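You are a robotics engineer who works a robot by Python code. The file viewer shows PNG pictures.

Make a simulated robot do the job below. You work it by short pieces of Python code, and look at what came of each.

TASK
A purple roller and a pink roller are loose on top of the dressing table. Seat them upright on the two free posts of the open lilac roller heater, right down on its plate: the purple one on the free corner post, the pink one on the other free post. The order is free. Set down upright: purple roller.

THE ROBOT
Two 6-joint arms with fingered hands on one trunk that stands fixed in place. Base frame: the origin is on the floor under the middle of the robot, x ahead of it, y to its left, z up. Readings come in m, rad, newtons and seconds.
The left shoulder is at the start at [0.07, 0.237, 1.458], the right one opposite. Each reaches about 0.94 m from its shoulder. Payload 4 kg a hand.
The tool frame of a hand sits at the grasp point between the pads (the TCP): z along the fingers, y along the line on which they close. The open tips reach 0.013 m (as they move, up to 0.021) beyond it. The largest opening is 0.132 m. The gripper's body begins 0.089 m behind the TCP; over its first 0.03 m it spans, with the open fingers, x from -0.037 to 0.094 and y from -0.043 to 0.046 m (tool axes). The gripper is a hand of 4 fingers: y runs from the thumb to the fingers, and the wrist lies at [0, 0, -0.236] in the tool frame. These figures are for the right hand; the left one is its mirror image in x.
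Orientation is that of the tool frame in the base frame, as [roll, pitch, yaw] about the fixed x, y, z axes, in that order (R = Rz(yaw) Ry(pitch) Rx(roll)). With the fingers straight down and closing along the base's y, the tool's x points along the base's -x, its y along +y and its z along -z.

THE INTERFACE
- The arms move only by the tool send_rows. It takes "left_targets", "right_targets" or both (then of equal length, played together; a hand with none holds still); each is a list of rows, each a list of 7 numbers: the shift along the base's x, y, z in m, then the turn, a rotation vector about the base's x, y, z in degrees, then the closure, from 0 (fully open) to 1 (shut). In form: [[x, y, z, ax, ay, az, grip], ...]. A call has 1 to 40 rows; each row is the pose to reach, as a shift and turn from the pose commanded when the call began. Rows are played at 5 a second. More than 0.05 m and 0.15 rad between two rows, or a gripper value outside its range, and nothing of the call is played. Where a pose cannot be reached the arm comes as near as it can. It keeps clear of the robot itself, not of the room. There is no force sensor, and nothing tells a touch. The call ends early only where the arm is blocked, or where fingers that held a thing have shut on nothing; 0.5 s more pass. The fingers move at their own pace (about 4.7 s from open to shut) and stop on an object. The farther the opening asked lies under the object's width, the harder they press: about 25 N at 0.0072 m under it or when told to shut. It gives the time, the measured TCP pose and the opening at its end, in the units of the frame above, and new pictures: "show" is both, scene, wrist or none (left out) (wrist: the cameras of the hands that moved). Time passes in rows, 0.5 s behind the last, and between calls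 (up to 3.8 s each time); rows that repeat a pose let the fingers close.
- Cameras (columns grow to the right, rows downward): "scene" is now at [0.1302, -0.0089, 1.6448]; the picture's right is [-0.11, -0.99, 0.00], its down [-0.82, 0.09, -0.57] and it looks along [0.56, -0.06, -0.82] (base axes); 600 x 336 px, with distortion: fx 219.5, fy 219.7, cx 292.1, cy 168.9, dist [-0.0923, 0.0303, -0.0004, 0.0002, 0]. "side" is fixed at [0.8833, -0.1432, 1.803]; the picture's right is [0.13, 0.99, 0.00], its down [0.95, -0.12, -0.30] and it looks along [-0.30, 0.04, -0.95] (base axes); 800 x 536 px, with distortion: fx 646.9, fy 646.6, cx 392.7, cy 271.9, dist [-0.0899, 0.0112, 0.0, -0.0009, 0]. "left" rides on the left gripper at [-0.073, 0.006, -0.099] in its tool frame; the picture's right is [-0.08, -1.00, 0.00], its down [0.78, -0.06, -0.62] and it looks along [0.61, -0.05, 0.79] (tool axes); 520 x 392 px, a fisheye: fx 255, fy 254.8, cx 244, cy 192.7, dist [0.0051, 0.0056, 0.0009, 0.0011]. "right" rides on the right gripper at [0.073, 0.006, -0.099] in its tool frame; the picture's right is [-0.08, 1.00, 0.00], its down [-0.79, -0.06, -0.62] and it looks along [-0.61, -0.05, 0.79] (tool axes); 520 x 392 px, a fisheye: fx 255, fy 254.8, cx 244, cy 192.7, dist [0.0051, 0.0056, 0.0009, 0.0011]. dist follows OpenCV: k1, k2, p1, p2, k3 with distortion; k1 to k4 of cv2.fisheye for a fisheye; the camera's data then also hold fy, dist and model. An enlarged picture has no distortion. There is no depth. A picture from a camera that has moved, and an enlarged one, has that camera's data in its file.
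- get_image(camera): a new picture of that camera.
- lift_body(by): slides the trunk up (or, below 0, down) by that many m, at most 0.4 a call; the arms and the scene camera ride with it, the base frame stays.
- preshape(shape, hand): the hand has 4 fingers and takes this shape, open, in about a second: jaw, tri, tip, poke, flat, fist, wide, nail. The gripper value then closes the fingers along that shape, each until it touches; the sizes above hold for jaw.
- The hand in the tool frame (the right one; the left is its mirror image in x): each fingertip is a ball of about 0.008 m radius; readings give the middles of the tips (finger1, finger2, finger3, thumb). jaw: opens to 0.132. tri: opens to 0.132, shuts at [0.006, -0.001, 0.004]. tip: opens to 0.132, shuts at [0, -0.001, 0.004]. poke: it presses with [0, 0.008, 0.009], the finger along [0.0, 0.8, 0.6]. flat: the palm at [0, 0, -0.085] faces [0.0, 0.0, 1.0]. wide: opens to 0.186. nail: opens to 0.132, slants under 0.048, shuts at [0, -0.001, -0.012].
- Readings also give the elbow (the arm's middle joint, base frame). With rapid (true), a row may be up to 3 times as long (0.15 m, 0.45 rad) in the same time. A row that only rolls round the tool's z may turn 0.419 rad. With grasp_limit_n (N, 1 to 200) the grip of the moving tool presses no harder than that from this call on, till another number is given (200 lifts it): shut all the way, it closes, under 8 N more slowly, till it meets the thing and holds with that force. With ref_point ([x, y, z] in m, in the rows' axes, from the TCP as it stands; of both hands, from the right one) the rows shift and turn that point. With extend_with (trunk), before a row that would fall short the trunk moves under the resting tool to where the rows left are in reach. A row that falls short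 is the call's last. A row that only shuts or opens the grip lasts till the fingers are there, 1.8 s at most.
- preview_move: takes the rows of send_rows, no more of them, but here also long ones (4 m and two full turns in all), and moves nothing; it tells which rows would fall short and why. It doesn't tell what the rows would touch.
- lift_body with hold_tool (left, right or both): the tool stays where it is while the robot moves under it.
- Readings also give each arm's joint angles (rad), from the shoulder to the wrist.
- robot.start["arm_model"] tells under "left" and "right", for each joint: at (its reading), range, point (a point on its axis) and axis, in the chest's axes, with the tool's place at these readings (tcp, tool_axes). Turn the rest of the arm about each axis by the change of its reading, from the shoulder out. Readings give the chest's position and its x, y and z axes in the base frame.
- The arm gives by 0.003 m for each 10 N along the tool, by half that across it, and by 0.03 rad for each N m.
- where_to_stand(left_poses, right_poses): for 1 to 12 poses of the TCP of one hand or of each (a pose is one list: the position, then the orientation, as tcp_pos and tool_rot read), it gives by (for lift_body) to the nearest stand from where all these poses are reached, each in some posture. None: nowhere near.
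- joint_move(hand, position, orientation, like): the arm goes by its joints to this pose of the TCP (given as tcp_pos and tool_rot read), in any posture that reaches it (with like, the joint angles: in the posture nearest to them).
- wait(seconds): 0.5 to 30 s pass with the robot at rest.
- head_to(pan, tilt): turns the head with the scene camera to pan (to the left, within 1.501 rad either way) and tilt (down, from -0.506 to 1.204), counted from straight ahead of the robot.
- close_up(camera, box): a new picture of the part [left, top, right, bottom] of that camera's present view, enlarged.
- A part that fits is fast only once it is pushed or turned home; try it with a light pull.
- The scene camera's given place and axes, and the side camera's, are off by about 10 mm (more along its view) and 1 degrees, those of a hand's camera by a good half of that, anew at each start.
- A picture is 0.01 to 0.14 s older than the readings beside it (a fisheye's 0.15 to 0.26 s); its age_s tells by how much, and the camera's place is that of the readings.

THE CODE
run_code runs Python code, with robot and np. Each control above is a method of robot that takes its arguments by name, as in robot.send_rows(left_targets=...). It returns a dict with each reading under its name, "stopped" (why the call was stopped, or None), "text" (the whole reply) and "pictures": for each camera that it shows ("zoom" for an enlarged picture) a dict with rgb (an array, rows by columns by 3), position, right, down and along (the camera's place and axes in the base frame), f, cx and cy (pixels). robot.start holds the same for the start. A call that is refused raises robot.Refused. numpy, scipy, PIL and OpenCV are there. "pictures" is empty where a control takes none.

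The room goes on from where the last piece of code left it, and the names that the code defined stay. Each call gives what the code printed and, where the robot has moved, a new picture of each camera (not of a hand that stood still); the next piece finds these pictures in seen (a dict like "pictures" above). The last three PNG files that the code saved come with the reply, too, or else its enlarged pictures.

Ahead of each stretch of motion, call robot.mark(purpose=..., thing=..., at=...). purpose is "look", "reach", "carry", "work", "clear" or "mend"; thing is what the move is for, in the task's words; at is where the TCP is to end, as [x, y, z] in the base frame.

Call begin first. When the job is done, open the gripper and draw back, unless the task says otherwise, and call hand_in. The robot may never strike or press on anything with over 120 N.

Request:
begin()

```text
The code runs in /workdir/runs/start0.
time: 0.0
left_tcp_pos: [0.6991, 0.2362, 1.0581]
left_tool_rot: [-3.141, 0.001, 3.14]
left_grip_width: 0.1319
left_shape: jaw
left_fingertips: [[-0.0231, 0.0739, 0.0048], [-0.0004, 0.0737, 0.0055], [0.0223, 0.0745, 0.0049], [-0.0002, -0.0762, 0.0031]]
left_joint angles: [0.848, 0.0, 0.0, 0.965, 0.0, -1.813, 1.571]
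left_elbow: [0.3595, 0.2373, 1.2447]
right_tcp_pos: [0.3477, -0.3318, 1.06]
right_tool_rot: [3.141, 0.0, 3.14]
right_grip_width: 0.1316
right_shape: jaw
right_fingertips: [[0.0233, 0.0741, 0.0049], [-0.0001, 0.0743, 0.0054], [-0.0233, 0.0742, 0.0052], [0.0006, -0.0748, 0.004]]
right_joint angles: [-0.169, 0.705, 0.0, 2.327, 0.766, -1.974, -1.066]
right_elbow: [0.0543, -0.4678, 1.1827]
trunk travel left (down, up): [-0.94, 0.0]
chest position: [0.0006, -0.0007, 1.4565]
chest axes: [[1.0, 0.0, -0.0003], [0.0, 1.0, 0.0], [0.0003, 0.0, 1.0]]
head pan, tilt: [-0.112, 0.969]
at 0 s; pictures: scene, right, left, side
```

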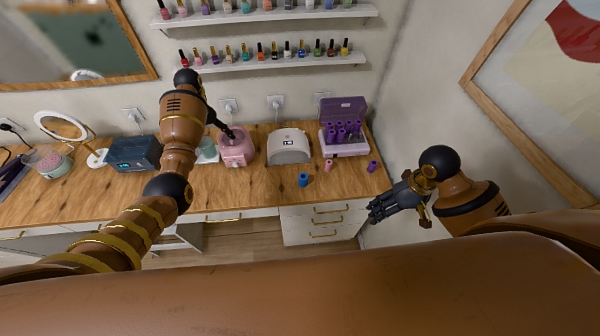

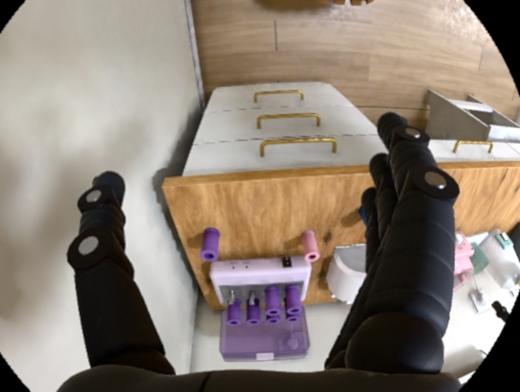

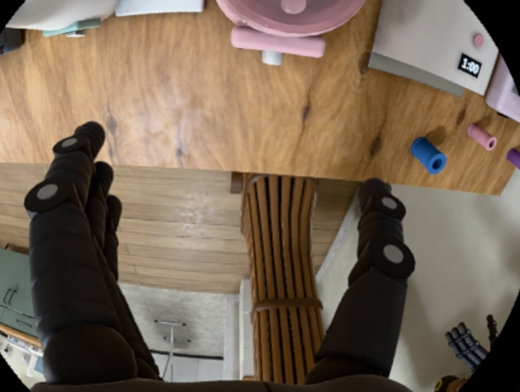

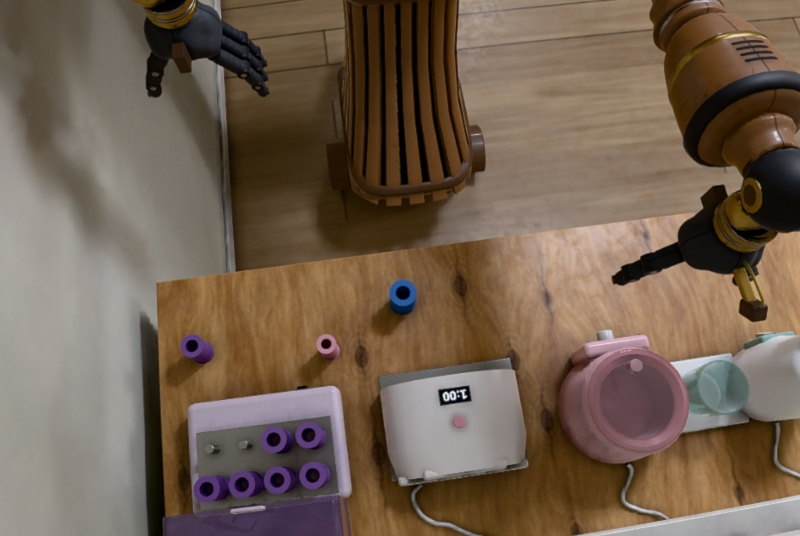

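```python
import cv2, pickle
from PIL import Image
S=robot.start
print(S.keys())
for k,v in S['pictures'].items():
    print(k,{a:b for a,b in v.items() if a!='rgb'})
print(S['arm_model'])
z1=robot.close_up(camera='side',box=[160,320,380,536])['pictures']['zoom']
z2=robot.close_up(camera='scene',box=[295,90,395,190])['pictures']['zoom']
z3=robot.close_up(camera='right',box=[185,215,335,365])['pictures']['zoom']
for z in (z1,z2,z3): print(z['rgb'].shape,{a:b for a,b in z.items() if a!='rgb'})
```

```text
dict_keys(['stopped', 'text', 'time', 'left_tcp_pos', 'left_tool_rot', 'left_grip_width', 'left_shape', 'left_fingertips', 'left_joint angles', 'left_elbow', 'right_tcp_pos', 'right_tool_rot', 'right_grip_width', 'right_shape', 'right_fingertips', 'right_joint angles', 'right_elbow', 'trunk travel left (down, up)', 'chest position', 'chest axes', 'head pan, tilt', 'pictures', 'arm_model'])
scene {'position': array([ 0.1302, -0.0089,  1.6448]), 'right': array([-0.1108, -0.9938,  0.    ]), 'down': array([-0.8188,  0.0913, -0.5668]), 'along': array([ 0.5633, -0.0628, -0.8238]), 'f': 219.5, 'cx': 292.1, 'cy': 168.9, 'fy': 219.7, 'dist': array([-0.0923,  0.0303, -0.0004,  0.0002,  0.    ]), 'model': 'radial', 'age_s': 0.047}
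right {'position': array([ 0.2756, -0.3275,  1.1585]), 'right': array([0.0772, 0.997 , 0.001 ]), 'down': array([ 0.7838, -0.0612,  0.6181]), 'along': array([ 0.6163, -0.0469, -0.7861]), 'f': 255.0, 'cx': 244.0, 'cy': 192.7, 'fy': 254.8, 'dist': array([0.0051, 0.0056, 0.0009, 0.0011]), 'model': 'fisheye', 'age_s': 0.191}
left {'position': array([0.7732, 0.2434, 1.1589]), 'right': array([ 7.69e-02, -9.97e-01, -6.00e-04]), 'down': array([-0.7846, -0.061 ,  0.617 ]), 'along': array([-0.6152, -0.0469, -0.787 ]), 'f': 255.0, 'cx': 244.0, 'cy': 192.7, 'fy': 254.8, 'dist': array([0.0051, 0.0056, 0.0009, 0.0011]), 'model': 'fisheye', 'age_s': 0.219}
side {'position': array([ 0.8833, -0.1432,  1.803 ]), 'right': array([0.1295, 0.9916, 0.    ]), 'down': array([ 0.9461, -0.1236, -0.2992]), 'along': array([-0.2967,  0.0388, -0.9542]), 'f': 646.9, 'cx': 392.7, 'cy': 271.9, 'fy': 646.6, 'dist': array([-0.0899,  0.0112,  0.    , -0.0009,  0.    ]), 'model': 'radial', 'age_s': 0.094}
{'left': {'at': [0.8491, 0.0, 0.0, 0.96482, -0.00017, -1.81392, 1.57062], 'range': [[-1.15192, 2.96706], [-0.40143, 2.56563], [0.0, 0.0], [0.03491, 2.51327], [-2.86234, 2.86234], [-2.00713, 2.00713], [-3.00197, 3.00197]], 'point': [[0.0695, 0.1638, 0.0003], [0.0695, 0.2368, 0.0003], [0.1503, 0.2368, -0.0707], [0.3593, 0.2367, -0.213], [0.4729, 0.2367, -0.217], [0.6984, 0.2367, -0.161], [0.6984, 0.2367, -0.216]], 'axis': [[0.0, -1.0, 0.0], [0.6605, 0.0, 0.7509], [0.0, 0.0, 0.0], [0.0, -1.0, 0.0001], [-0.9705, 0.0, -0.2411], [0.0, -1.0, -0.0002], [-0.0003, -0.0002, 1.0]], 'slides': [False, False, False, False, False, False, False], 'tcp': [0.6984, 0.2368, -0.3973], 'tool_axes': [[-1.0, 0.0002, -0.0003], [0.0002, 1.0, 0.0002], [0.0003, 0.0002, -1.0]]}, 'right': {'at': [-0.16965, 0.70441, 0.0, 2.32617, 0.7669, -1.97344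, -1.06709], 'range': [[-1.15192, 2.96706], [-0.40143, 2.56563], [0.0, 0.0], [0.03491, 2.51327], [-2.86234, 2.86234], [-2.00713, 2.00713], [-3.00197, 3.00197]], 'point': [[0.0695, -0.1637, 0.0003], [0.0695, -0.2367, 0.0003], [0.0557, -0.3063, -0.0805], [0.0543, -0.4688, -0.2742], [0.1606, -0.435, -0.252], [0.3477, -0.3319, -0.1609], [0.3478, -0.3319, -0.2159]], 'axis': [[0.0, -1.0, 0.0], [-0.9857, 0.0, 0.1686], [0.0, 0.0, 0.0], [0.1092, -0.762, 0.6383], [0.8056, 0.444, 0.3922], [0.4826, -0.8758, 0.0], [0.0003, 0.0001, -1.0]], 'slides': [False, False, False, False, False, False, False], 'tcp': [0.3478, -0.3318, -0.3973], 'tool_axes': [[-1.0, 0.0, -0.0003], [0.0, 1.0, 0.0001], [0.0003, 0.0001, -1.0]]}}
(538, 800, 3) {'position': array([ 0.8833, -0.1432,  1.803 ]), 'right': array([0.1295, 0.9916, 0.    ]), 'down': array([ 0.9461, -0.1236, -0.2992]), 'along': array([-0.2967,  0.0388, -0.9542]), 'f': 1557.8, 'cx': 702.6, 'cy': -116.1, 'age_s': 0.094}
(332, 600, 3) {'position': array([ 0.1302, -0.0089,  1.6448]), 'right': array([-0.1108, -0.9938,  0.    ]), 'down': array([-0.8188,  0.0913, -0.5668]), 'along': array([ 0.5633, -0.0628, -0.8238]), 'f': 709.2, 'cx': 123.9, 'cy': 262.3, 'age_s': 0.047}
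(520, 520, 3) {'position': array([ 0.2756, -0.3275,  1.1585]), 'right': array([0.0772, 0.997 , 0.001 ]), 'down': array([ 0.7838, -0.0612,  0.6181]), 'along': array([ 0.6163, -0.0469, -0.7861]), 'f': 689.6, 'cx': 202.8, 'cy': -60.6, 'age_s': 0.191}
at 0 s; pictures: 002_zoom.png, 003_zoom.png, 004_zoom.png
```

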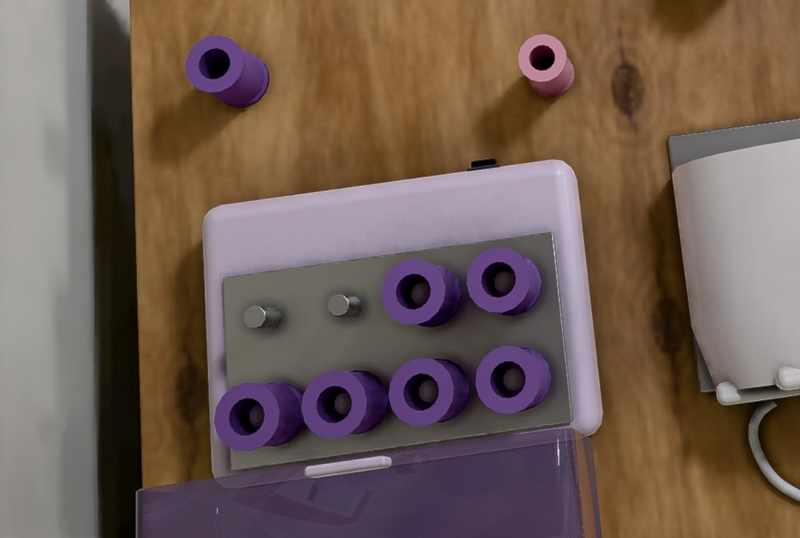

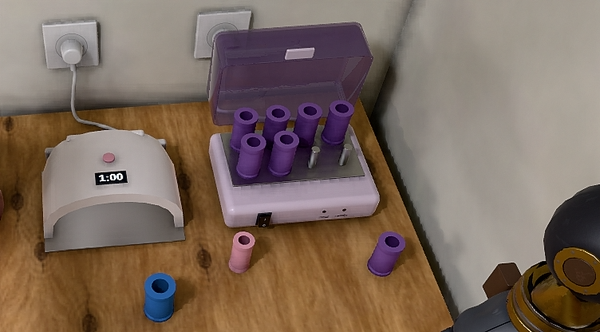

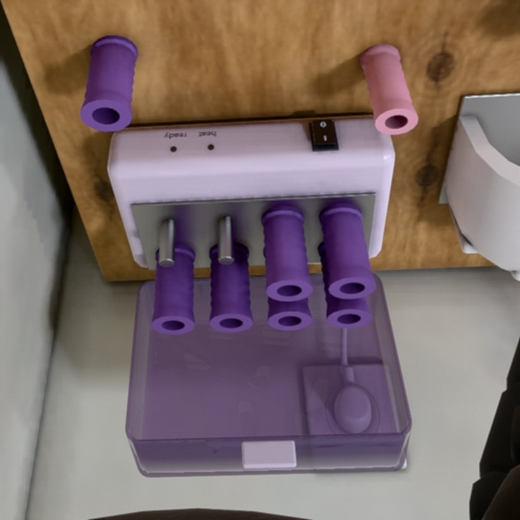

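```python
def zoom(cam,box):
    return robot.close_up(camera=cam,box=box)['pictures']['zoom']
s1=zoom('side',[180,410,340,517])
s2=zoom('scene',[300,112,390,176])
s3=zoom('right',[195,220,325,335])
for z in (s1,s2,s3): print(z['rgb'].shape,{a:b for a,b in z.items() if a!='rgb'})
def save(z,name,k=1):
    im=Image.fromarray(z['rgb'] if isinstance(z,dict) else z)
    if k!=1: im=im.resize((int(im.width*k),int(im.height*k)),Image.BICUBIC)
    im.save(name)
save(s1,'s1.png',1.5);save(s2,'s2.png',2);save(s3,'s3.png',2)
```

```text
(538, 800, 3) {'position': array([ 0.8833, -0.1432,  1.803 ]), 'right': array([0.1295, 0.9916, 0.    ]), 'down': array([ 0.9461, -0.1236, -0.2992]), 'along': array([-0.2967,  0.0388, -0.9542]), 'f': 3104.6, 'cx': 1048.7, 'cy': -666.3, 'age_s': 0.094}
(332, 600, 3) {'position': array([ 0.1302, -0.0089,  1.6448]), 'right': array([-0.1108, -0.9938,  0.    ]), 'down': array([-0.8188,  0.0913, -0.5668]), 'along': array([ 0.5633, -0.0628, -0.8238]), 'f': 1114.1, 'cx': 25.7, 'cy': 295.0, 'age_s': 0.047}
(520, 520, 3) {'position': array([ 0.2756, -0.3275,  1.1585]), 'right': array([0.0772, 0.997 , 0.001 ]), 'down': array([ 0.7838, -0.0612,  0.6181]), 'along': array([ 0.6163, -0.0469, -0.7861]), 'f': 887.8, 'cx': 192.9, 'cy': -75.6, 'age_s': 0.191}
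at 0 s; pictures: s1.png, s2.png, s3.png
```

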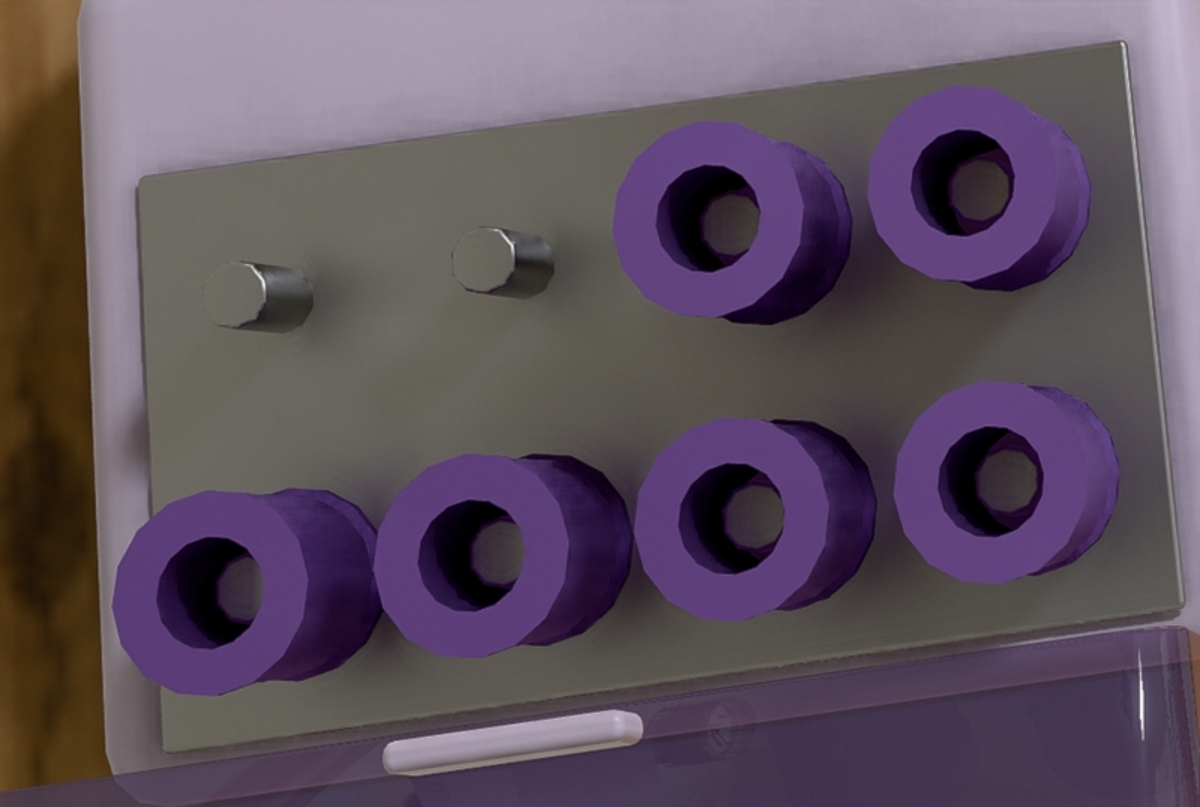

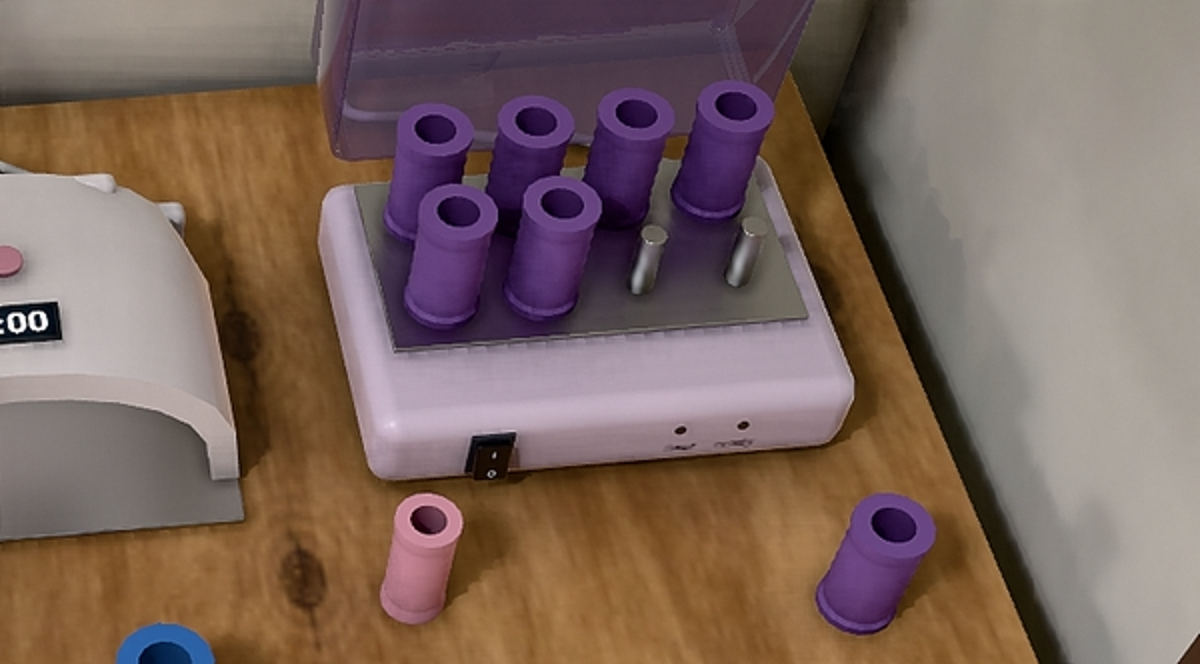

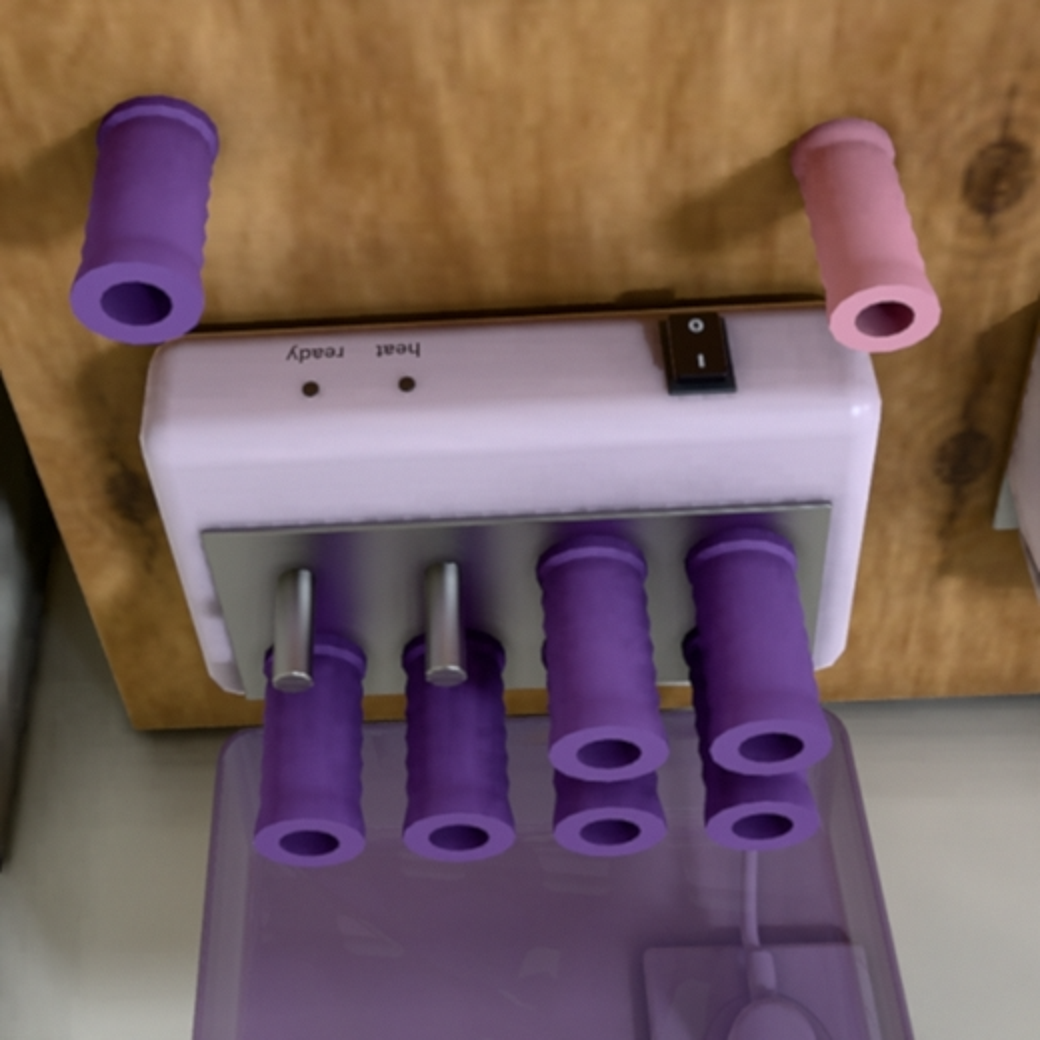

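```python
from scipy.spatial.transform import Rotation as Rot
from scipy.optimize import least_squares
np.set_printoptions(precision=4,suppress=True,linewidth=150)
def camR(p):
    M=np.array([p['right'],p['down'],p['along']],float).T
    u,s,vt=np.linalg.svd(M); return u@vt
def nrm(p,uv,k=1):
    u=(uv[0]+.5)/k-.5; v=(uv[1]+.5)/k-.5
    if 'dist' in p:
        K=np.array([[p['f'],0,p['cx']],[0,p['fy'],p['cy']],[0,0,1]])
        pt=np.array([[[u,v]]],float)
        if p['model']=='fisheye': q=cv2.fisheye.undistortPoints(pt,K,np.array(p['dist'],float))
        else: q=cv2.undistortPoints(pt,K,np.array(p['dist'],float))
        x,y=q[0,0]
    else:
        x=(u-p['cx'])/p['f']; y=(v-p['cy'])/p['f']
    d=np.array([x,y,1.]); return d/np.linalg.norm(d)
def ray(p,uv,k=1): return np.array(p['position'],float),camR(p)@nrm(p,uv,k)
def tri(rays):
    A=np.zeros((3,3));b=np.zeros(3)
    for o,d in rays:
        M=np.eye(3)-np.outer(d,d);A+=M;b+=M@o
    X=np.linalg.solve(A,b)
    return X,[np.linalg.norm(np.cross(X-o,d)) for o,d in rays]
obs=[]
def add(cam,p,k,d):
    for n,uv in d.items(): obs.append((cam,p,k,n,uv))
add('side',s1,1.5,dict(pA=(234,295),pB=(483,260),F3=(709,219),F4=(962,183),B1=(210,593),B2=(471,556),B3=(732,518),B4=(991,481),cFR=(139,178),cFL=(1125,41),cBL=(1185,607)))
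add('side',z1,1,dict(pur=(214,63),pink=(542,58)))
add('scene',s2,2,dict(pA=(754,226),pB=(653,235),F3=(562,203),F4=(458,210),B1=(736,105),B2=(636,113),B3=(536,121),B4=(435,128),cFR=(807,318),cFL=(393,350),cBL=(354,185),pur=(893,524),pink=(429,519),l1=(743,425),l2=(681,430)))
add('right',s3,2,dict(pA=(292,682),pB=(446,676),F3=(609,753),F4=(771,747),B1=(309,842),B2=(459,837),B3=(610,831),B4=(762,825),cFR=(202,532),cFL=(831,503),pur=(137,302),pink=(885,318),l1=(311,388),l2=(407,383)))
for n in dict.fromkeys(o[3] for o in obs):
    X,e=tri([ray(o[1],o[4],o[2]) for o in obs if o[3]==n]); print(n,X,np.array(e))
f1=zoom('side',[130,10,290,117]); f2=zoom('scene',[355,165,445,235]); f3=zoom('side',[600,200,780,321])
save(f1,'s1.png',1.5);save(f2,'s2.png',2);save(f3,'s3.png',1.5)
```

```text
pA [ 0.8174 -0.4012  0.8853] [0.0098 0.0125 0.0029]
pB [ 0.8172 -0.3534  0.8855] [0.0094 0.0123 0.0031]
F3 [ 0.8172 -0.3056  0.9112] [0.0093 0.0122 0.0034]
F4 [ 0.8172 -0.258   0.9117] [0.0089 0.0119 0.0037]
B1 [ 0.8709 -0.4011  0.9105] [0.0099 0.0131 0.0034]
B2 [ 0.8707 -0.3534  0.9108] [0.0096 0.0129 0.0036]
B3 [ 0.8704 -0.3057  0.911 ] [0.0095 0.0128 0.0038]
B4 [ 0.8704 -0.258   0.9113] [0.0093 0.0126 0.004 ]
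cFR [ 0.7898 -0.4285  0.8494] [0.0096 0.0123 0.0029]
cFL [ 0.7895 -0.2305  0.8508] [0.009  0.0119 0.0038]
cBL [ 0.8976 -0.2324  0.8534] [0.0117 0.0117]
pur [ 0.6617 -0.4262  0.8584] [0.0093 0.011  0.002 ]
pink [ 0.6854 -0.2253  0.8593] [0.0087 0.0112 0.0035]
l1 [ 0.7288 -0.3892  0.8448] [0.0062 0.0062]
l2 [ 0.7287 -0.3603  0.845 ] [0.0063 0.0063]
at 0 s; pictures: s1.png, s2.png, s3.png
```

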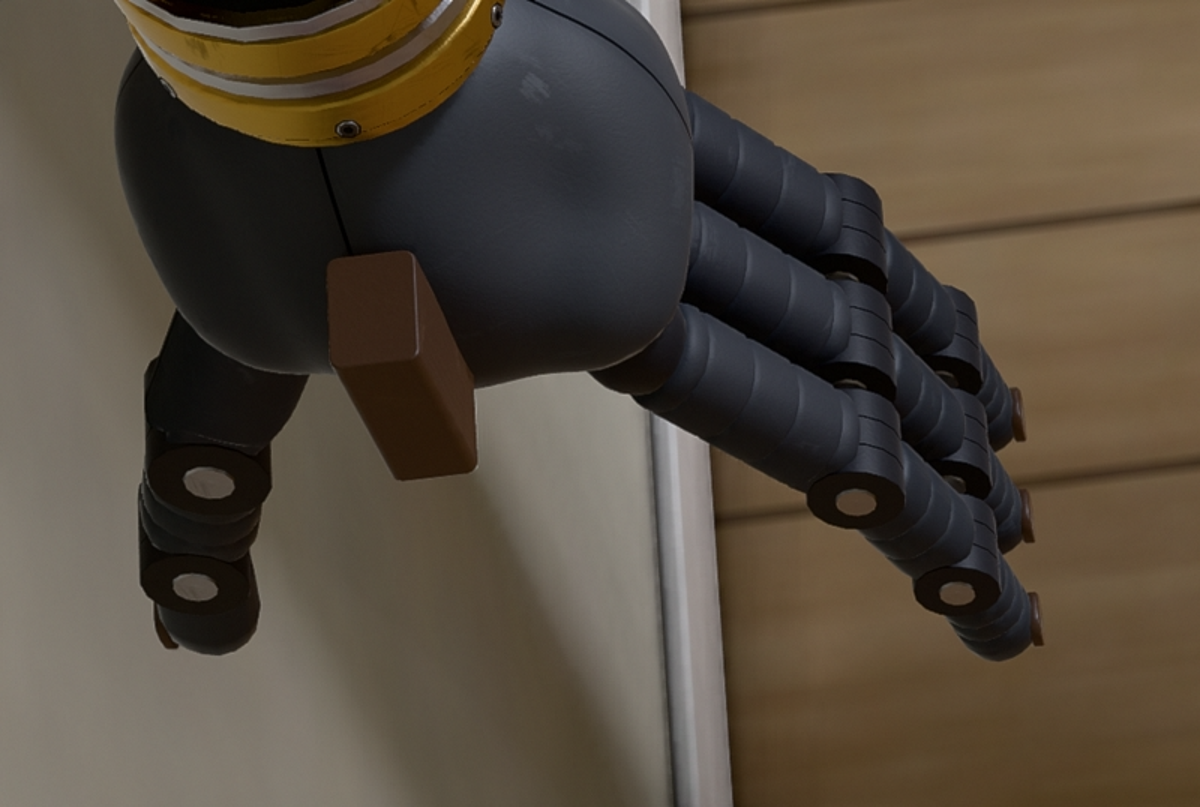

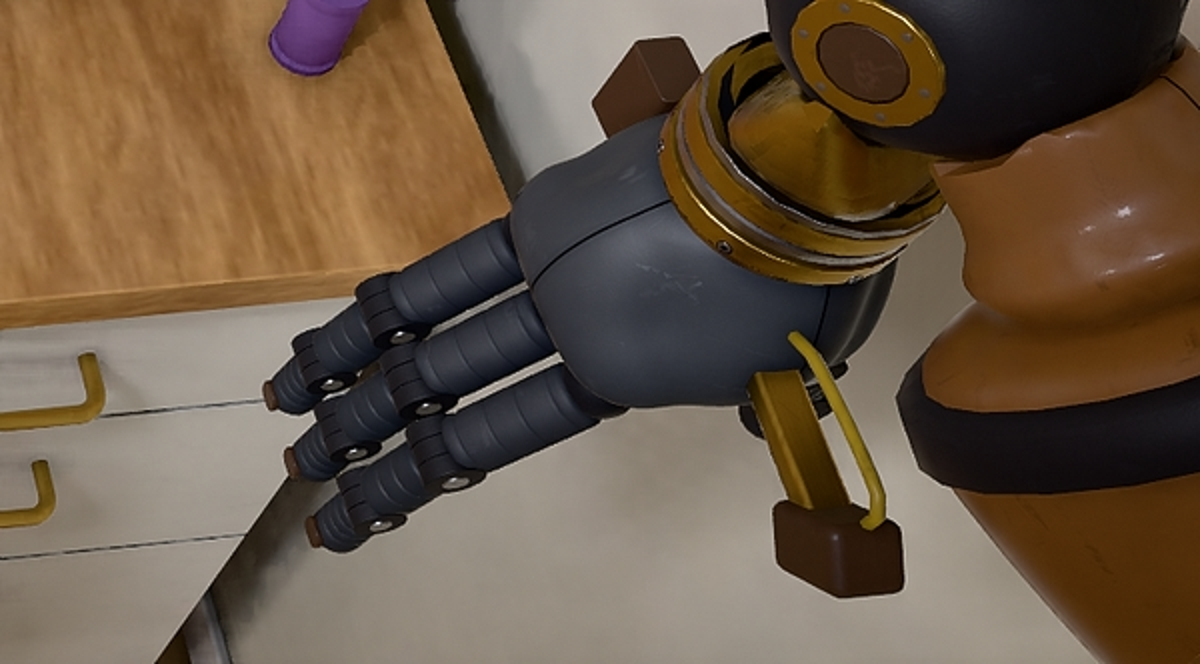

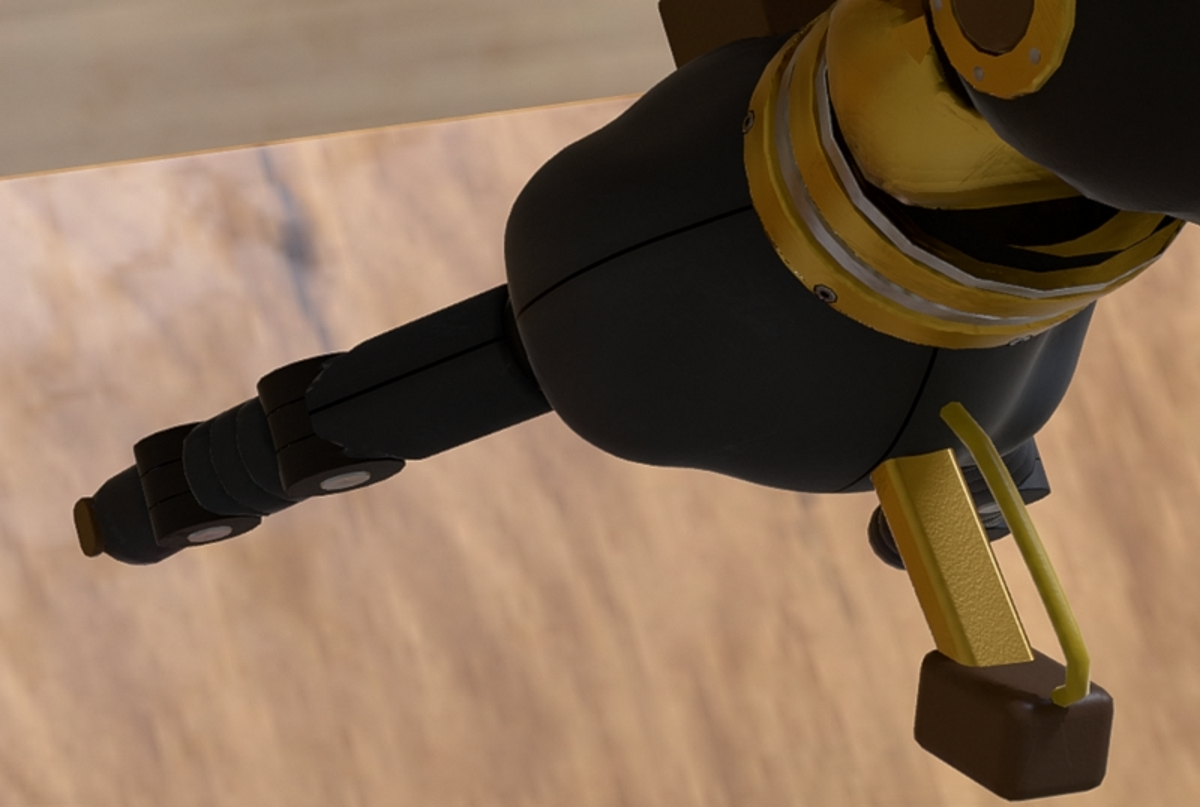

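```python
def toolT(r,h='right'):
    return np.array(r[h+'_tcp_pos'],float),Rot.from_euler('xyz',r[h+'_tool_rot']).as_matrix()
def tips(r,h='right'):
    p,R=toolT(r,h); return np.array(r[h+'_fingertips'])@R.T+p
known={}
T=tips(S);TL=tips(S,'left')
for i,n in enumerate(['f1','f2','f3','th']): known['S'+n]=T[i]; known['SL'+n]=TL[i]
add('side',f1,1.5,dict(Sth=(211,611),Sf3=(997,622),Sf2=(985,520),Sf1=(977,417)))
add('scene',f2,2,dict(Sf3=(297,390),Sf2=(320,457),Sf1=(341,527)))
add('side',f3,1.5,dict(SLth=(137,520)))
cams=['side','scene','right','left']
def cpose(p,c):
    R=camR(p); return np.array(p['position'],float)+R@c[:3], R@Rot.from_rotvec(c[3:]).as_matrix()
def BA(extra=None):
    names=[n for n in dict.fromkeys(o[3] for o in obs) if n not in known and sum(o[3]==n for o in obs)>1]
    X0=[tri([ray(o[1],o[4],o[2]) for o in obs if o[3]==n])[0] for n in names]
    pre=[(cams.index(o[0]),np.array(o[1]['position'],float),camR(o[1]),nrm(o[1],o[4],o[2]),o[3]) for o in obs if o[3] in names or o[3] in known]
    def f(x,ret=False):
        C=x[:24].reshape(4,6);P=dict(zip(names,x[24:].reshape(-1,3)));P.update(known)
        dR=Rot.from_rotvec(C[:,3:]).as_matrix()
        r=[];info=[]
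        for ci,o,R,d,n in pre:
            e=np.cross(P[n]-(o+R@C[ci,:3]),R@dR[ci]@d)
            r+=list(e/(0.0012 if n in known else 0.0004));info.append((cams[ci],n,round(np.linalg.norm(e)*1e3,2)))
        for i in range(4):
            s=1 if i<2 else .55
            r+=list(C[i,:3]/(np.array([.007,.007,.012])*s))+list(C[i,3:]/(.012*s))
        for g in (['F3','F4','B1','B2','B3','B4'],['cFR','cFL','cBL'],['pA','pB']):
            z=np.array([P[n][2] for n in g]); r+=list((z-z.mean())/.0003)
        if extra: r+=extra(P,C)
        if ret: return C,P,info
        return np.array(r)
    s=least_squares(f,np.r_[np.zeros(24),np.ravel(X0)],x_scale=.01)
    return f(s.x,True)
C,P,info=BA()
print(C); 
for n,v in P.items(): print(n,v)
print(info)
def cray(cam,p,uv,k=1):
    o,R=cpose(p,C[cams.index(cam)]); return o,R@nrm(p,uv,k)
def onz(r,z): o,d=r; return o+d*(z-o[2])/d[2]
SP=S['pictures']
for uv in [(225,100),(234,268)]: print('baseboard foot',onz(cray('side',SP['side'],uv),0))
for uv in [(157,283),(164,500),(690,214)]: print('table edge',onz(cray('side',SP['side'],uv),P['pur'][2]-.062))
g1=zoom('side',[540,300,800,475]);g2=zoom('scene',[180,110,290,185]);g3=zoom('left',[390,30,520,190])
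save(g1,'s1.png',1.5);save(g2,'s2.png',2);save(g3,'s3.png',2)
```

```text
[[-0.0012  0.0034 -0.0097  0.0033 -0.0048  0.0096]
 [-0.0029  0.0034 -0.0078  0.0029 -0.01   -0.0054]
 [ 0.0005  0.0019 -0.0005 -0.0051 -0.0039  0.0052]
 [ 0.     -0.      0.     -0.     -0.      0.    ]]
pA [ 0.82   -0.4017  0.8881]
pB [ 0.82   -0.3537  0.8881]
F3 [ 0.8204 -0.3058  0.9134]
F4 [ 0.8206 -0.2579  0.9135]
B1 [ 0.874  -0.4017  0.9134]
B2 [ 0.8741 -0.3538  0.9133]
B3 [ 0.874  -0.3059  0.9133]
B4 [ 0.8742 -0.258   0.9133]
cFR [ 0.7921 -0.429   0.8523]
cFL [ 0.7927 -0.2302  0.8523]
cBL [ 0.9015 -0.2307  0.8522]
pur [ 0.6629 -0.4263  0.8615]
pink [ 0.6877 -0.2249  0.8609]
l1 [ 0.7458 -0.3895  0.8334]
l2 [ 0.7458 -0.3597  0.8335]
Sf1 [ 0.3245 -0.2577  1.0551]
SLf1 [0.7223 0.3101 1.0533]
Sf2 [ 0.3479 -0.2575  1.0546]
SLf2 [0.6996 0.3099 1.0526]
Sf3 [ 0.3711 -0.2576  1.0548]
SLf3 [0.6769 0.3107 1.0531]
Sth [ 0.347  -0.4066  1.056 ]
SLth [0.6992 0.16   1.055 ]
[('side', 'pA', np.float64(0.17)), ('side', 'pB', np.float64(0.16)), ('side', 'F3', np.float64(0.1)), ('side', 'F4', np.float64(0.26)), ('side', 'B1', np.float64(0.16)), ('side', 'B2', np.float64(0.03)), ('side', 'B3', np.float64(0.1)), ('side', 'B4', np.float64(0.07)), ('side', 'cFR', np.float64(0.27)), ('side', 'cFL', np.float64(0.25)), ('side', 'cBL', np.float64(0.24)), ('side', 'pur', np.float64(0.15)), ('side', 'pink', np.float64(0.09)), ('scene', 'pA', np.float64(0.07)), ('scene', 'pB', np.float64(0.38)), ('scene', 'F3', np.float64(0.1)), ('scene', 'F4', np.float64(0.26)), ('scene', 'B1', np.float64(0.33)), ('scene', 'B2', np.float64(0.09)), ('scene', 'B3', np.float64(0.14)), ('scene', 'B4', np.float64(0.12)), ('scene', 'cFR', np.float64(0.27)), ('scene', 'cFL', np.float64(0.31)), ('scene', 'cBL', np.float64(0.25)), ('scene', 'pur',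 np.float64(0.3)), ('scene', 'pink', np.float64(0.1)), ('scene', 'l1', np.float64(0.05)), ('scene', 'l2', np.float64(0.15)), ('right', 'pA', np.float64(0.11)), ('right', 'pB', np.float64(0.25)), ('right', 'F3', np.float64(0.1)), ('right', 'F4', np.float64(0.05)), ('right', 'B1', np.float64(0.21)), ('right', 'B2', np.float64(0.1)), ('right', 'B3', np.float64(0.08)), ('right', 'B4', np.float64(0.17)), ('right', 'cFR', np.float64(0.22)), ('right', 'cFL', np.float64(0.09)), ('right', 'pur', np.float64(0.28)), ('right', 'pink', np.float64(0.04)), ('right', 'l1', np.float64(0.05)), ('right', 'l2', np.float64(0.15)), ('side', 'Sth', np.float64(0.99)), ('side', 'Sf3', np.float64(0.33)), ('side', 'Sf2', np.float64(0.57)), ('side', 'Sf1', np.float64(0.26)), ('scene', 'Sf3', np.float64(0.23)), ('scene', 'Sf2', np.float64(0.61)), ('scene', 'Sf1', np.float64(0.37)), ('side', 'SLth', np.float64(0.33))]
baseboard foot [-0.3401 -0.54    0.    ]
baseboard foot [ 0.2407 -0.5438  0.    ]
table edge [ 0.535  -0.4976  0.7995]
table edge [ 0.8801 -0.4998  0.7995]
table edge [0.5382 0.412  0.7995]
at 0 s; pictures: s1.png, s2.png, s3.png
```

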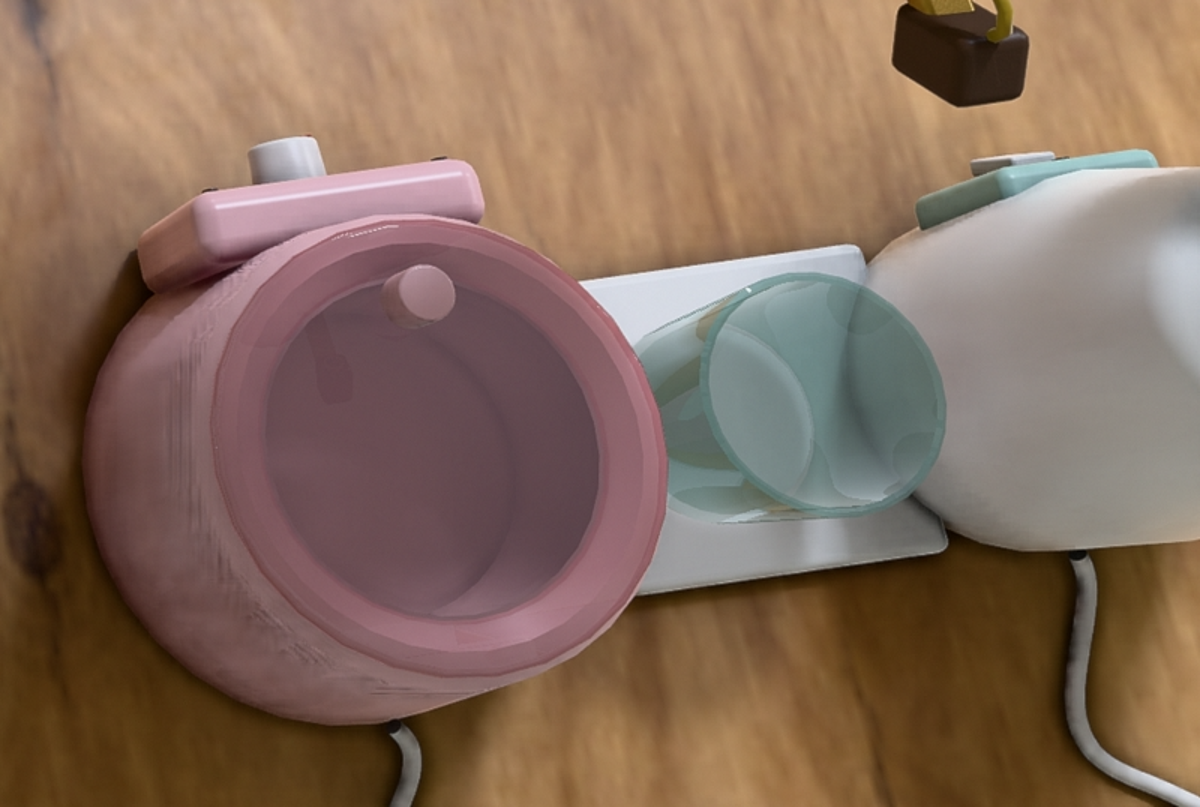

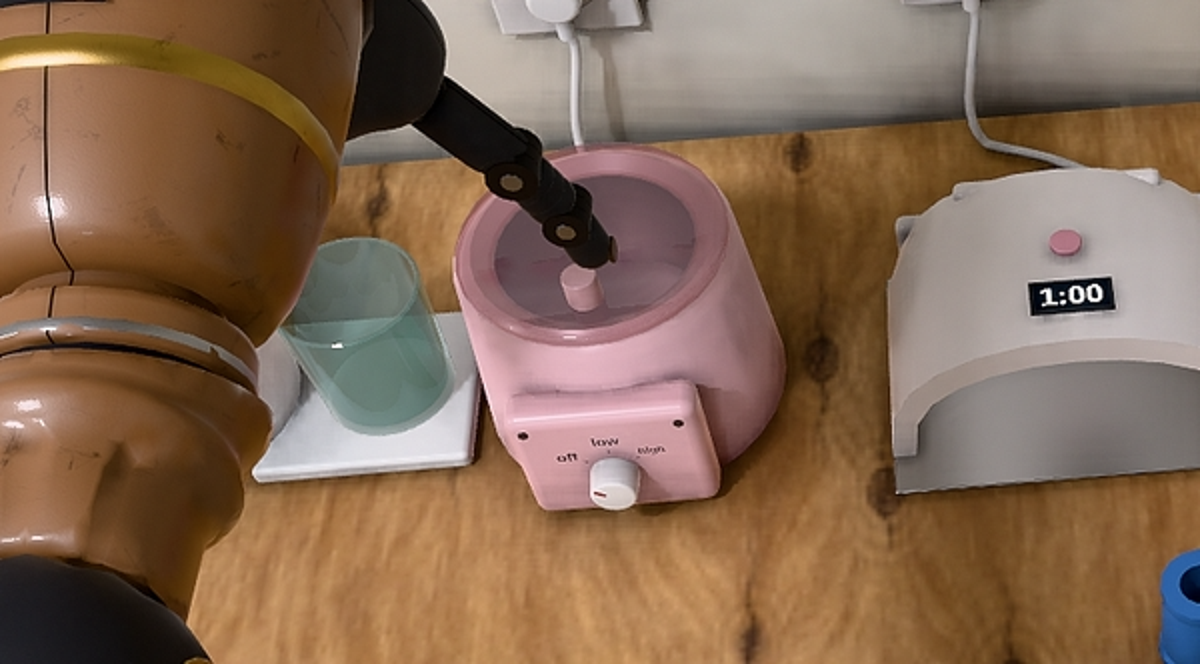

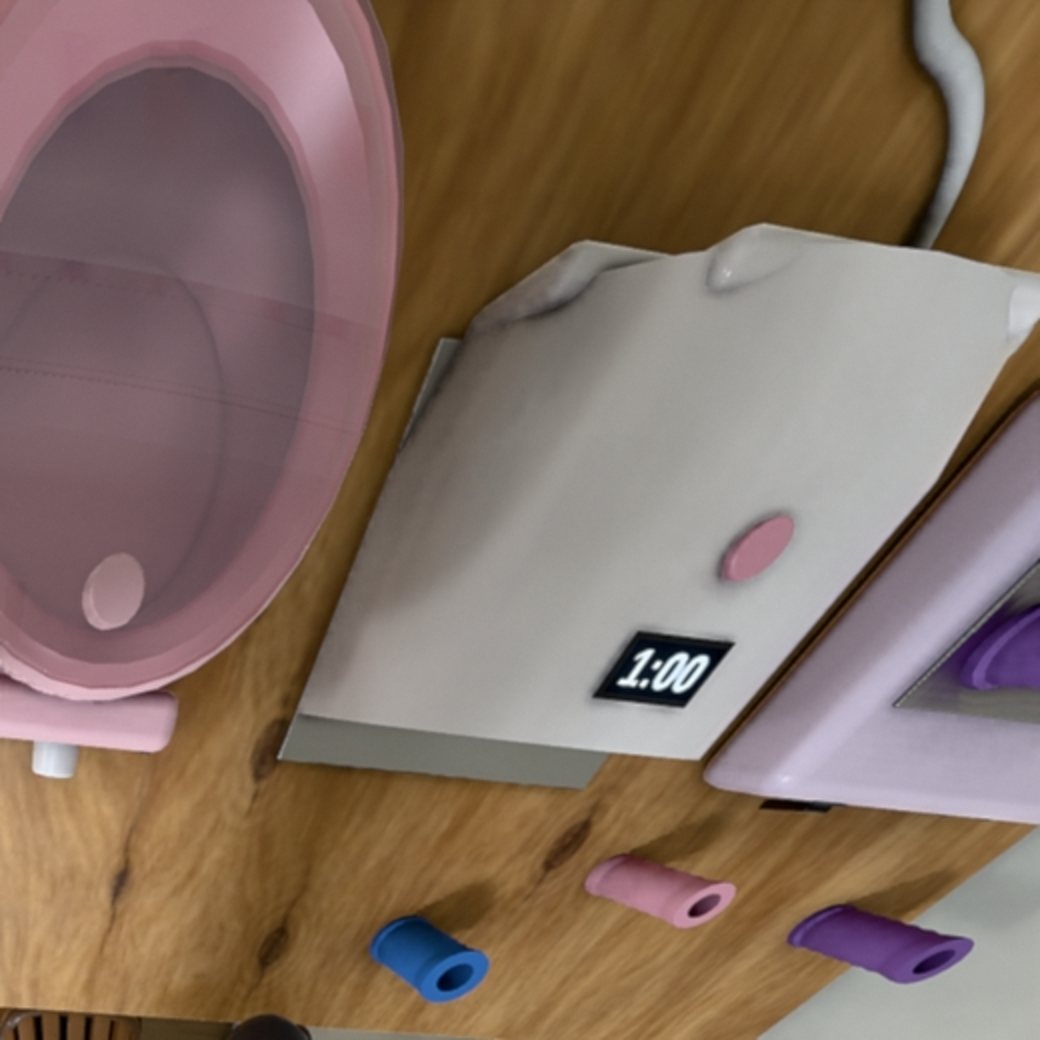

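```python
add('left',g3,2,dict(pur=(936,960),pink=(706,905),blue=(456,976),cFL=(893,706),lb=(760,547),wk=(117,591),lc=(279,759)))
add('scene',g2,2,dict(lb=(1066,241),wk=(579,278),lc=(896,494),SLth=(595,247)))
add('side',g1,1.5,dict(wk=(427,293)))
add('side',SP['side'],1,dict(lb=(459,421.5),blue=(403,293)))
add('side',z1,1,dict(lidR=(137,490),latch=(347,467)))
add('right',z3,1,dict(lidR=(130,439)))
C,P,info=BA()
print(C)
for n,v in P.items():
    if n not in known: print(n,v)
print([i for i in info if i[2]>.6])
print('latch',tri([cray('side',z1,(347,467)),cray('right',z3,(270,468)),cray('scene',z2,(300,49))]))
def width(cam,p,a,b,z,k=1): return np.linalg.norm(onz(cray(cam,p,a,k),z)-onz(cray(cam,p,b,k),z))
print('pur od,id',width('side',z1,(186,63),(243,63),.861),width('side',z1,(199,63),(229,63),.861))
print('pink od,id',width('side',z1,(518,58),(566,58),.861),width('side',z1,(529,58),(555,58),.861))
print('F od,id',width('side',s1,(613,219),(804,219),.913,1.5),width('side',s1,(657,219),(761,219),.913,1.5))
print('post',width('side',s1,(490,226),(490,296),.887,1.5))
print('pur bottom front',tri([cray('right',s3,(158,96),2),(P['pur']+[-.0175,0.003,0],np.array([0,0,1.]))]))
AM=S['arm_model']
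def fk(q,h='right',chz=1.4565,full=False):
    m=AM[h];R=np.eye(3);t=np.zeros(3);pts=[]
    for i in range(7):
        p=np.array(m['point'][i]);pts.append(R@p+t)
        Ri=Rot.from_rotvec(np.array(m['axis'][i])*(q[i]-m['at'][i])).as_matrix()
        t=t+R@(p-Ri@p);R=R@Ri
    c=np.array([0,0,chz])
    out=(R@np.array(m['tcp'])+t+c, R@np.array(m['tool_axes']).T)
    return out+(np.array(pts)+c,) if full else out
def ik(p,R,q0,h='right',chz=1.4565):
    idx=[0,1,3,4,5,6];rg=np.array(AM[h]['range'])[idx]
    def ex(x): q=np.zeros(7);q[idx]=x;return q
    def f(x):
        a,b=fk(ex(x),h,chz);return np.r_[a-p,.3*Rot.from_matrix(b@R.T).as_rotvec()]
    s=least_squares(f,np.clip(np.array(q0)[idx],rg[:,0]+1e-4,rg[:,1]-1e-4),bounds=(rg[:,0],rg[:,1]))
    return ex(s.x),np.linalg.norm(s.fun)
def toolR(a,psi,flip=True):
    a,psi=np.radians([a,psi]);z=np.array([np.sin(a)*np.cos(psi),np.sin(a)*np.sin(psi),-np.cos(a)])
    y=np.array([np.sin(psi),-np.cos(psi),0])*(1 if flip else -1)
    return np.array([np.cross(y,z),y,z]).T
for dz in (-.15,-.2):
  for flip in (True,False):
    for a,psi in ((36,-40),(45,-40)):
      print(dz,flip,a,psi)
      for n,p in (('pink',[.688,-.225,.845]),('pur',[.663,-.426,.845]),('A',[.822,-.404,.895]),('B',[.822,-.356,.895])):
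        q,e=ik(np.array(p),toolR(a,psi,flip),[.8,0,0,.9,0,-1,2 if flip else -1],chz=1.4565+dz);print('  ',n,q,round(e,4),fk(q,chz=1.4565+dz,full=True)[2][3])
```

```text
[[-0.0004  0.0047 -0.0101  0.0046 -0.0055  0.0096]
 [-0.0028  0.0034 -0.0091  0.0036 -0.0106 -0.0047]
 [ 0.0007  0.0015 -0.0014 -0.0063 -0.0033  0.0064]
 [ 0.0018  0.001   0.0016 -0.0017  0.011   0.002 ]]
pA [ 0.8203 -0.4016  0.8887]
pB [ 0.8203 -0.3535  0.8887]
F3 [ 0.8207 -0.3055  0.9141]
F4 [ 0.8209 -0.2576  0.9143]
B1 [ 0.8743 -0.4015  0.9141]
B2 [ 0.8744 -0.3536  0.9141]
B3 [ 0.8743 -0.3056  0.9141]
B4 [ 0.8745 -0.2577  0.9141]
cFR [ 0.7923 -0.4287  0.853 ]
cFL [ 0.7927 -0.2299  0.8532]
cBL [ 0.9017 -0.2305  0.8531]
pur [ 0.6634 -0.4262  0.8615]
pink [ 0.6878 -0.2245  0.8617]
l1 [ 0.7462 -0.3893  0.8338]
l2 [ 0.7462 -0.3595  0.8339]
blue [ 0.6253 -0.0998  0.8607]
lb [ 0.8301 -0.0505  0.8959]
wk [0.7938 0.1998 0.9355]
lc [0.7384 0.054  0.8034]
lidR [ 0.9028 -0.4363  0.9843]
[('side', 'Sth', np.float64(0.86))]
latch (array([ 0.9057, -0.3288,  1.0035]), [np.float64(0.0006257927406846945), np.float64(0.0010102017227305218), np.float64(0.0007252103624184648)])
pur od,id 0.03538667156796778 0.018624662697288543
pink od,id 0.02972516825504949 0.01610113261985032
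F od,id 0.035797710251446624 0.019491913446496294
post 0.013026950491448055
pur bottom front (array([ 0.6458, -0.4234,  0.8023]), [np.float64(0.0002371333665160432), np.float64(0.00023713336651608896)])
-0.15 True 36 -40
   pink [ 0.4212 -0.2181  0.      1.3385 -0.6307 -1.3012  2.3365] 0.0 [ 0.2412 -0.1591  1.0003]
   pur [ 0.3455  0.2336  0.      1.4476 -0.1627 -1.2992  2.249 ] 0.0 [ 0.2171 -0.3196  0.9893]
   A [ 0.9455  0.1187  0.      0.6023 -0.3242 -1.0465  2.2816] 0.0 [ 0.3764 -0.2791  1.1239]
   B [ 0.9236  0.046   0.      0.6507 -0.3911 -1.0923  2.335 ] 0.0 [ 0.3741 -0.2532  1.1159]
-0.15 True 45 -40
   pink [ 0.3525 -0.2612  0.      1.3562 -0.8061 -1.1505  2.4064] 0.0 [ 0.2185 -0.1441  0.9927]
   pur [ 0.2713  0.1974  0.      1.4907 -0.3151 -1.1559  2.3132] 0.0 [ 0.1939 -0.307   0.9766]
   A [ 0.8247  0.0953  0.      0.7598 -0.4614 -0.9761  2.3605] 0.0 [ 0.3528 -0.2708  1.0877]
   B [ 0.8141  0.0189  0.      0.7847 -0.5413 -1.0151  2.4101] 0.0 [ 0.3516 -0.2434  1.0836]
-0.15 False 36 -40
   pink [ 0.421  -0.2177  0.      1.3389 -0.6303 -1.3014 -0.8054] 0.0 [ 0.2412 -0.1592  1.0002]
   pur [ 0.3455  0.234   0.      1.4477 -0.1622 -1.2992 -0.8926] 0.0 [ 0.2171 -0.3198  0.9894]
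   A [ 0.9453  0.119   0.      0.6028 -0.3239 -1.0467 -0.8603] 0.0 [ 0.3764 -0.2792  1.1239]
   B [ 0.9233  0.0463  0.      0.6513 -0.3907 -1.0926 -0.8069] 0.0 [ 0.374  -0.2533  1.1159]
-0.15 False 45 -40
   pink [ 0.3523 -0.261   0.      1.3568 -0.8056 -1.1507 -0.7356] 0.0 [ 0.2184 -0.1442  0.9926]
   pur [ 0.2712  0.1978  0.      1.491  -0.3146 -1.1561 -0.8284] 0.0 [ 0.1939 -0.3071  0.9766]
   A [ 0.8245  0.0956  0.      0.7604 -0.461  -0.9764 -0.7815] 0.0 [ 0.3528 -0.2709  1.0876]
   B [ 0.8138  0.0192  0.      0.7853 -0.5409 -1.0154 -0.732 ] 0.0 [ 0.3516 -0.2436  1.0835]
-0.2 True 36 -40
   pink [ 0.447  -0.2361  0.      1.4447 -0.6321 -1.4126  2.2646] 0.0 [ 0.2484 -0.1528  0.9561]
   pur [ 0.3752  0.2545  0.      1.5503 -0.1364 -1.428   2.2203] 0.0 [ 0.2258 -0.3269  0.9456]
   A [ 0.9359  0.1246  0.      0.766  -0.2949 -1.1922  2.2254] 0.0 [ 0.3745 -0.2812  1.0711]
   B [ 0.9202  0.0483  0.      0.8028 -0.3649 -1.2301  2.2736] 0.0 [ 0.3734 -0.254   1.065 ]
-0.2 True 45 -40
   pink [ 0.3712 -0.2857  0.      1.4719 -0.7945 -1.2501  2.31  ] 0.0 [ 0.2235 -0.1357  0.9477]
   pur [ 0.296   0.2174  0.      1.6023 -0.2786 -1.2841  2.2653] 0.0 [ 0.2016 -0.314   0.9312]
   A [ 0.8243  0.1008  0.      0.9061 -0.419  -1.1066  2.2847] 0.0 [ 0.3526 -0.2727  1.0377]
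   B [ 0.8162  0.02    0.      0.9268 -0.5015 -1.1399  2.3278] 0.0 [ 0.3521 -0.2438  1.0342]
-0.2 False 36 -40
   pink [ 0.4469 -0.2358  0.      1.4451 -0.6317 -1.4128 -0.8773] 0.0 [ 0.2484 -0.153   0.9561]
   pur [ 0.3752  0.255   0.      1.5504 -0.1359 -1.428  -0.9213] 0.0 [ 0.2258 -0.3271  0.9456]
   A [ 0.9358  0.1249  0.      0.7663 -0.2946 -1.1924 -0.9165] 0.0 [ 0.3744 -0.2813  1.0711]
   B [ 0.9201  0.0486  0.      0.8032 -0.3646 -1.2303 -0.8683] 0.0 [ 0.3734 -0.2541  1.0649]
-0.2 False 45 -40
   pink [ 0.3711 -0.2853  0.      1.4725 -0.7941 -1.2503 -0.8319] 0.0 [ 0.2235 -0.1358  0.9477]
   pur [ 0.2959  0.218   0.      1.6025 -0.278  -1.2843 -0.8763] 0.0 [ 0.2016 -0.3142  0.9312]
   A [ 0.8242  0.1011  0.      0.9065 -0.4186 -1.1068 -0.8572] 0.0 [ 0.3526 -0.2729  1.0377]
   B [ 0.816   0.0203  0.      0.9273 -0.5011 -1.1401 -0.8141] 0.0 [ 0.352  -0.2439  1.0341]
at 0 s; pictures: none, as the robot has not moved
```

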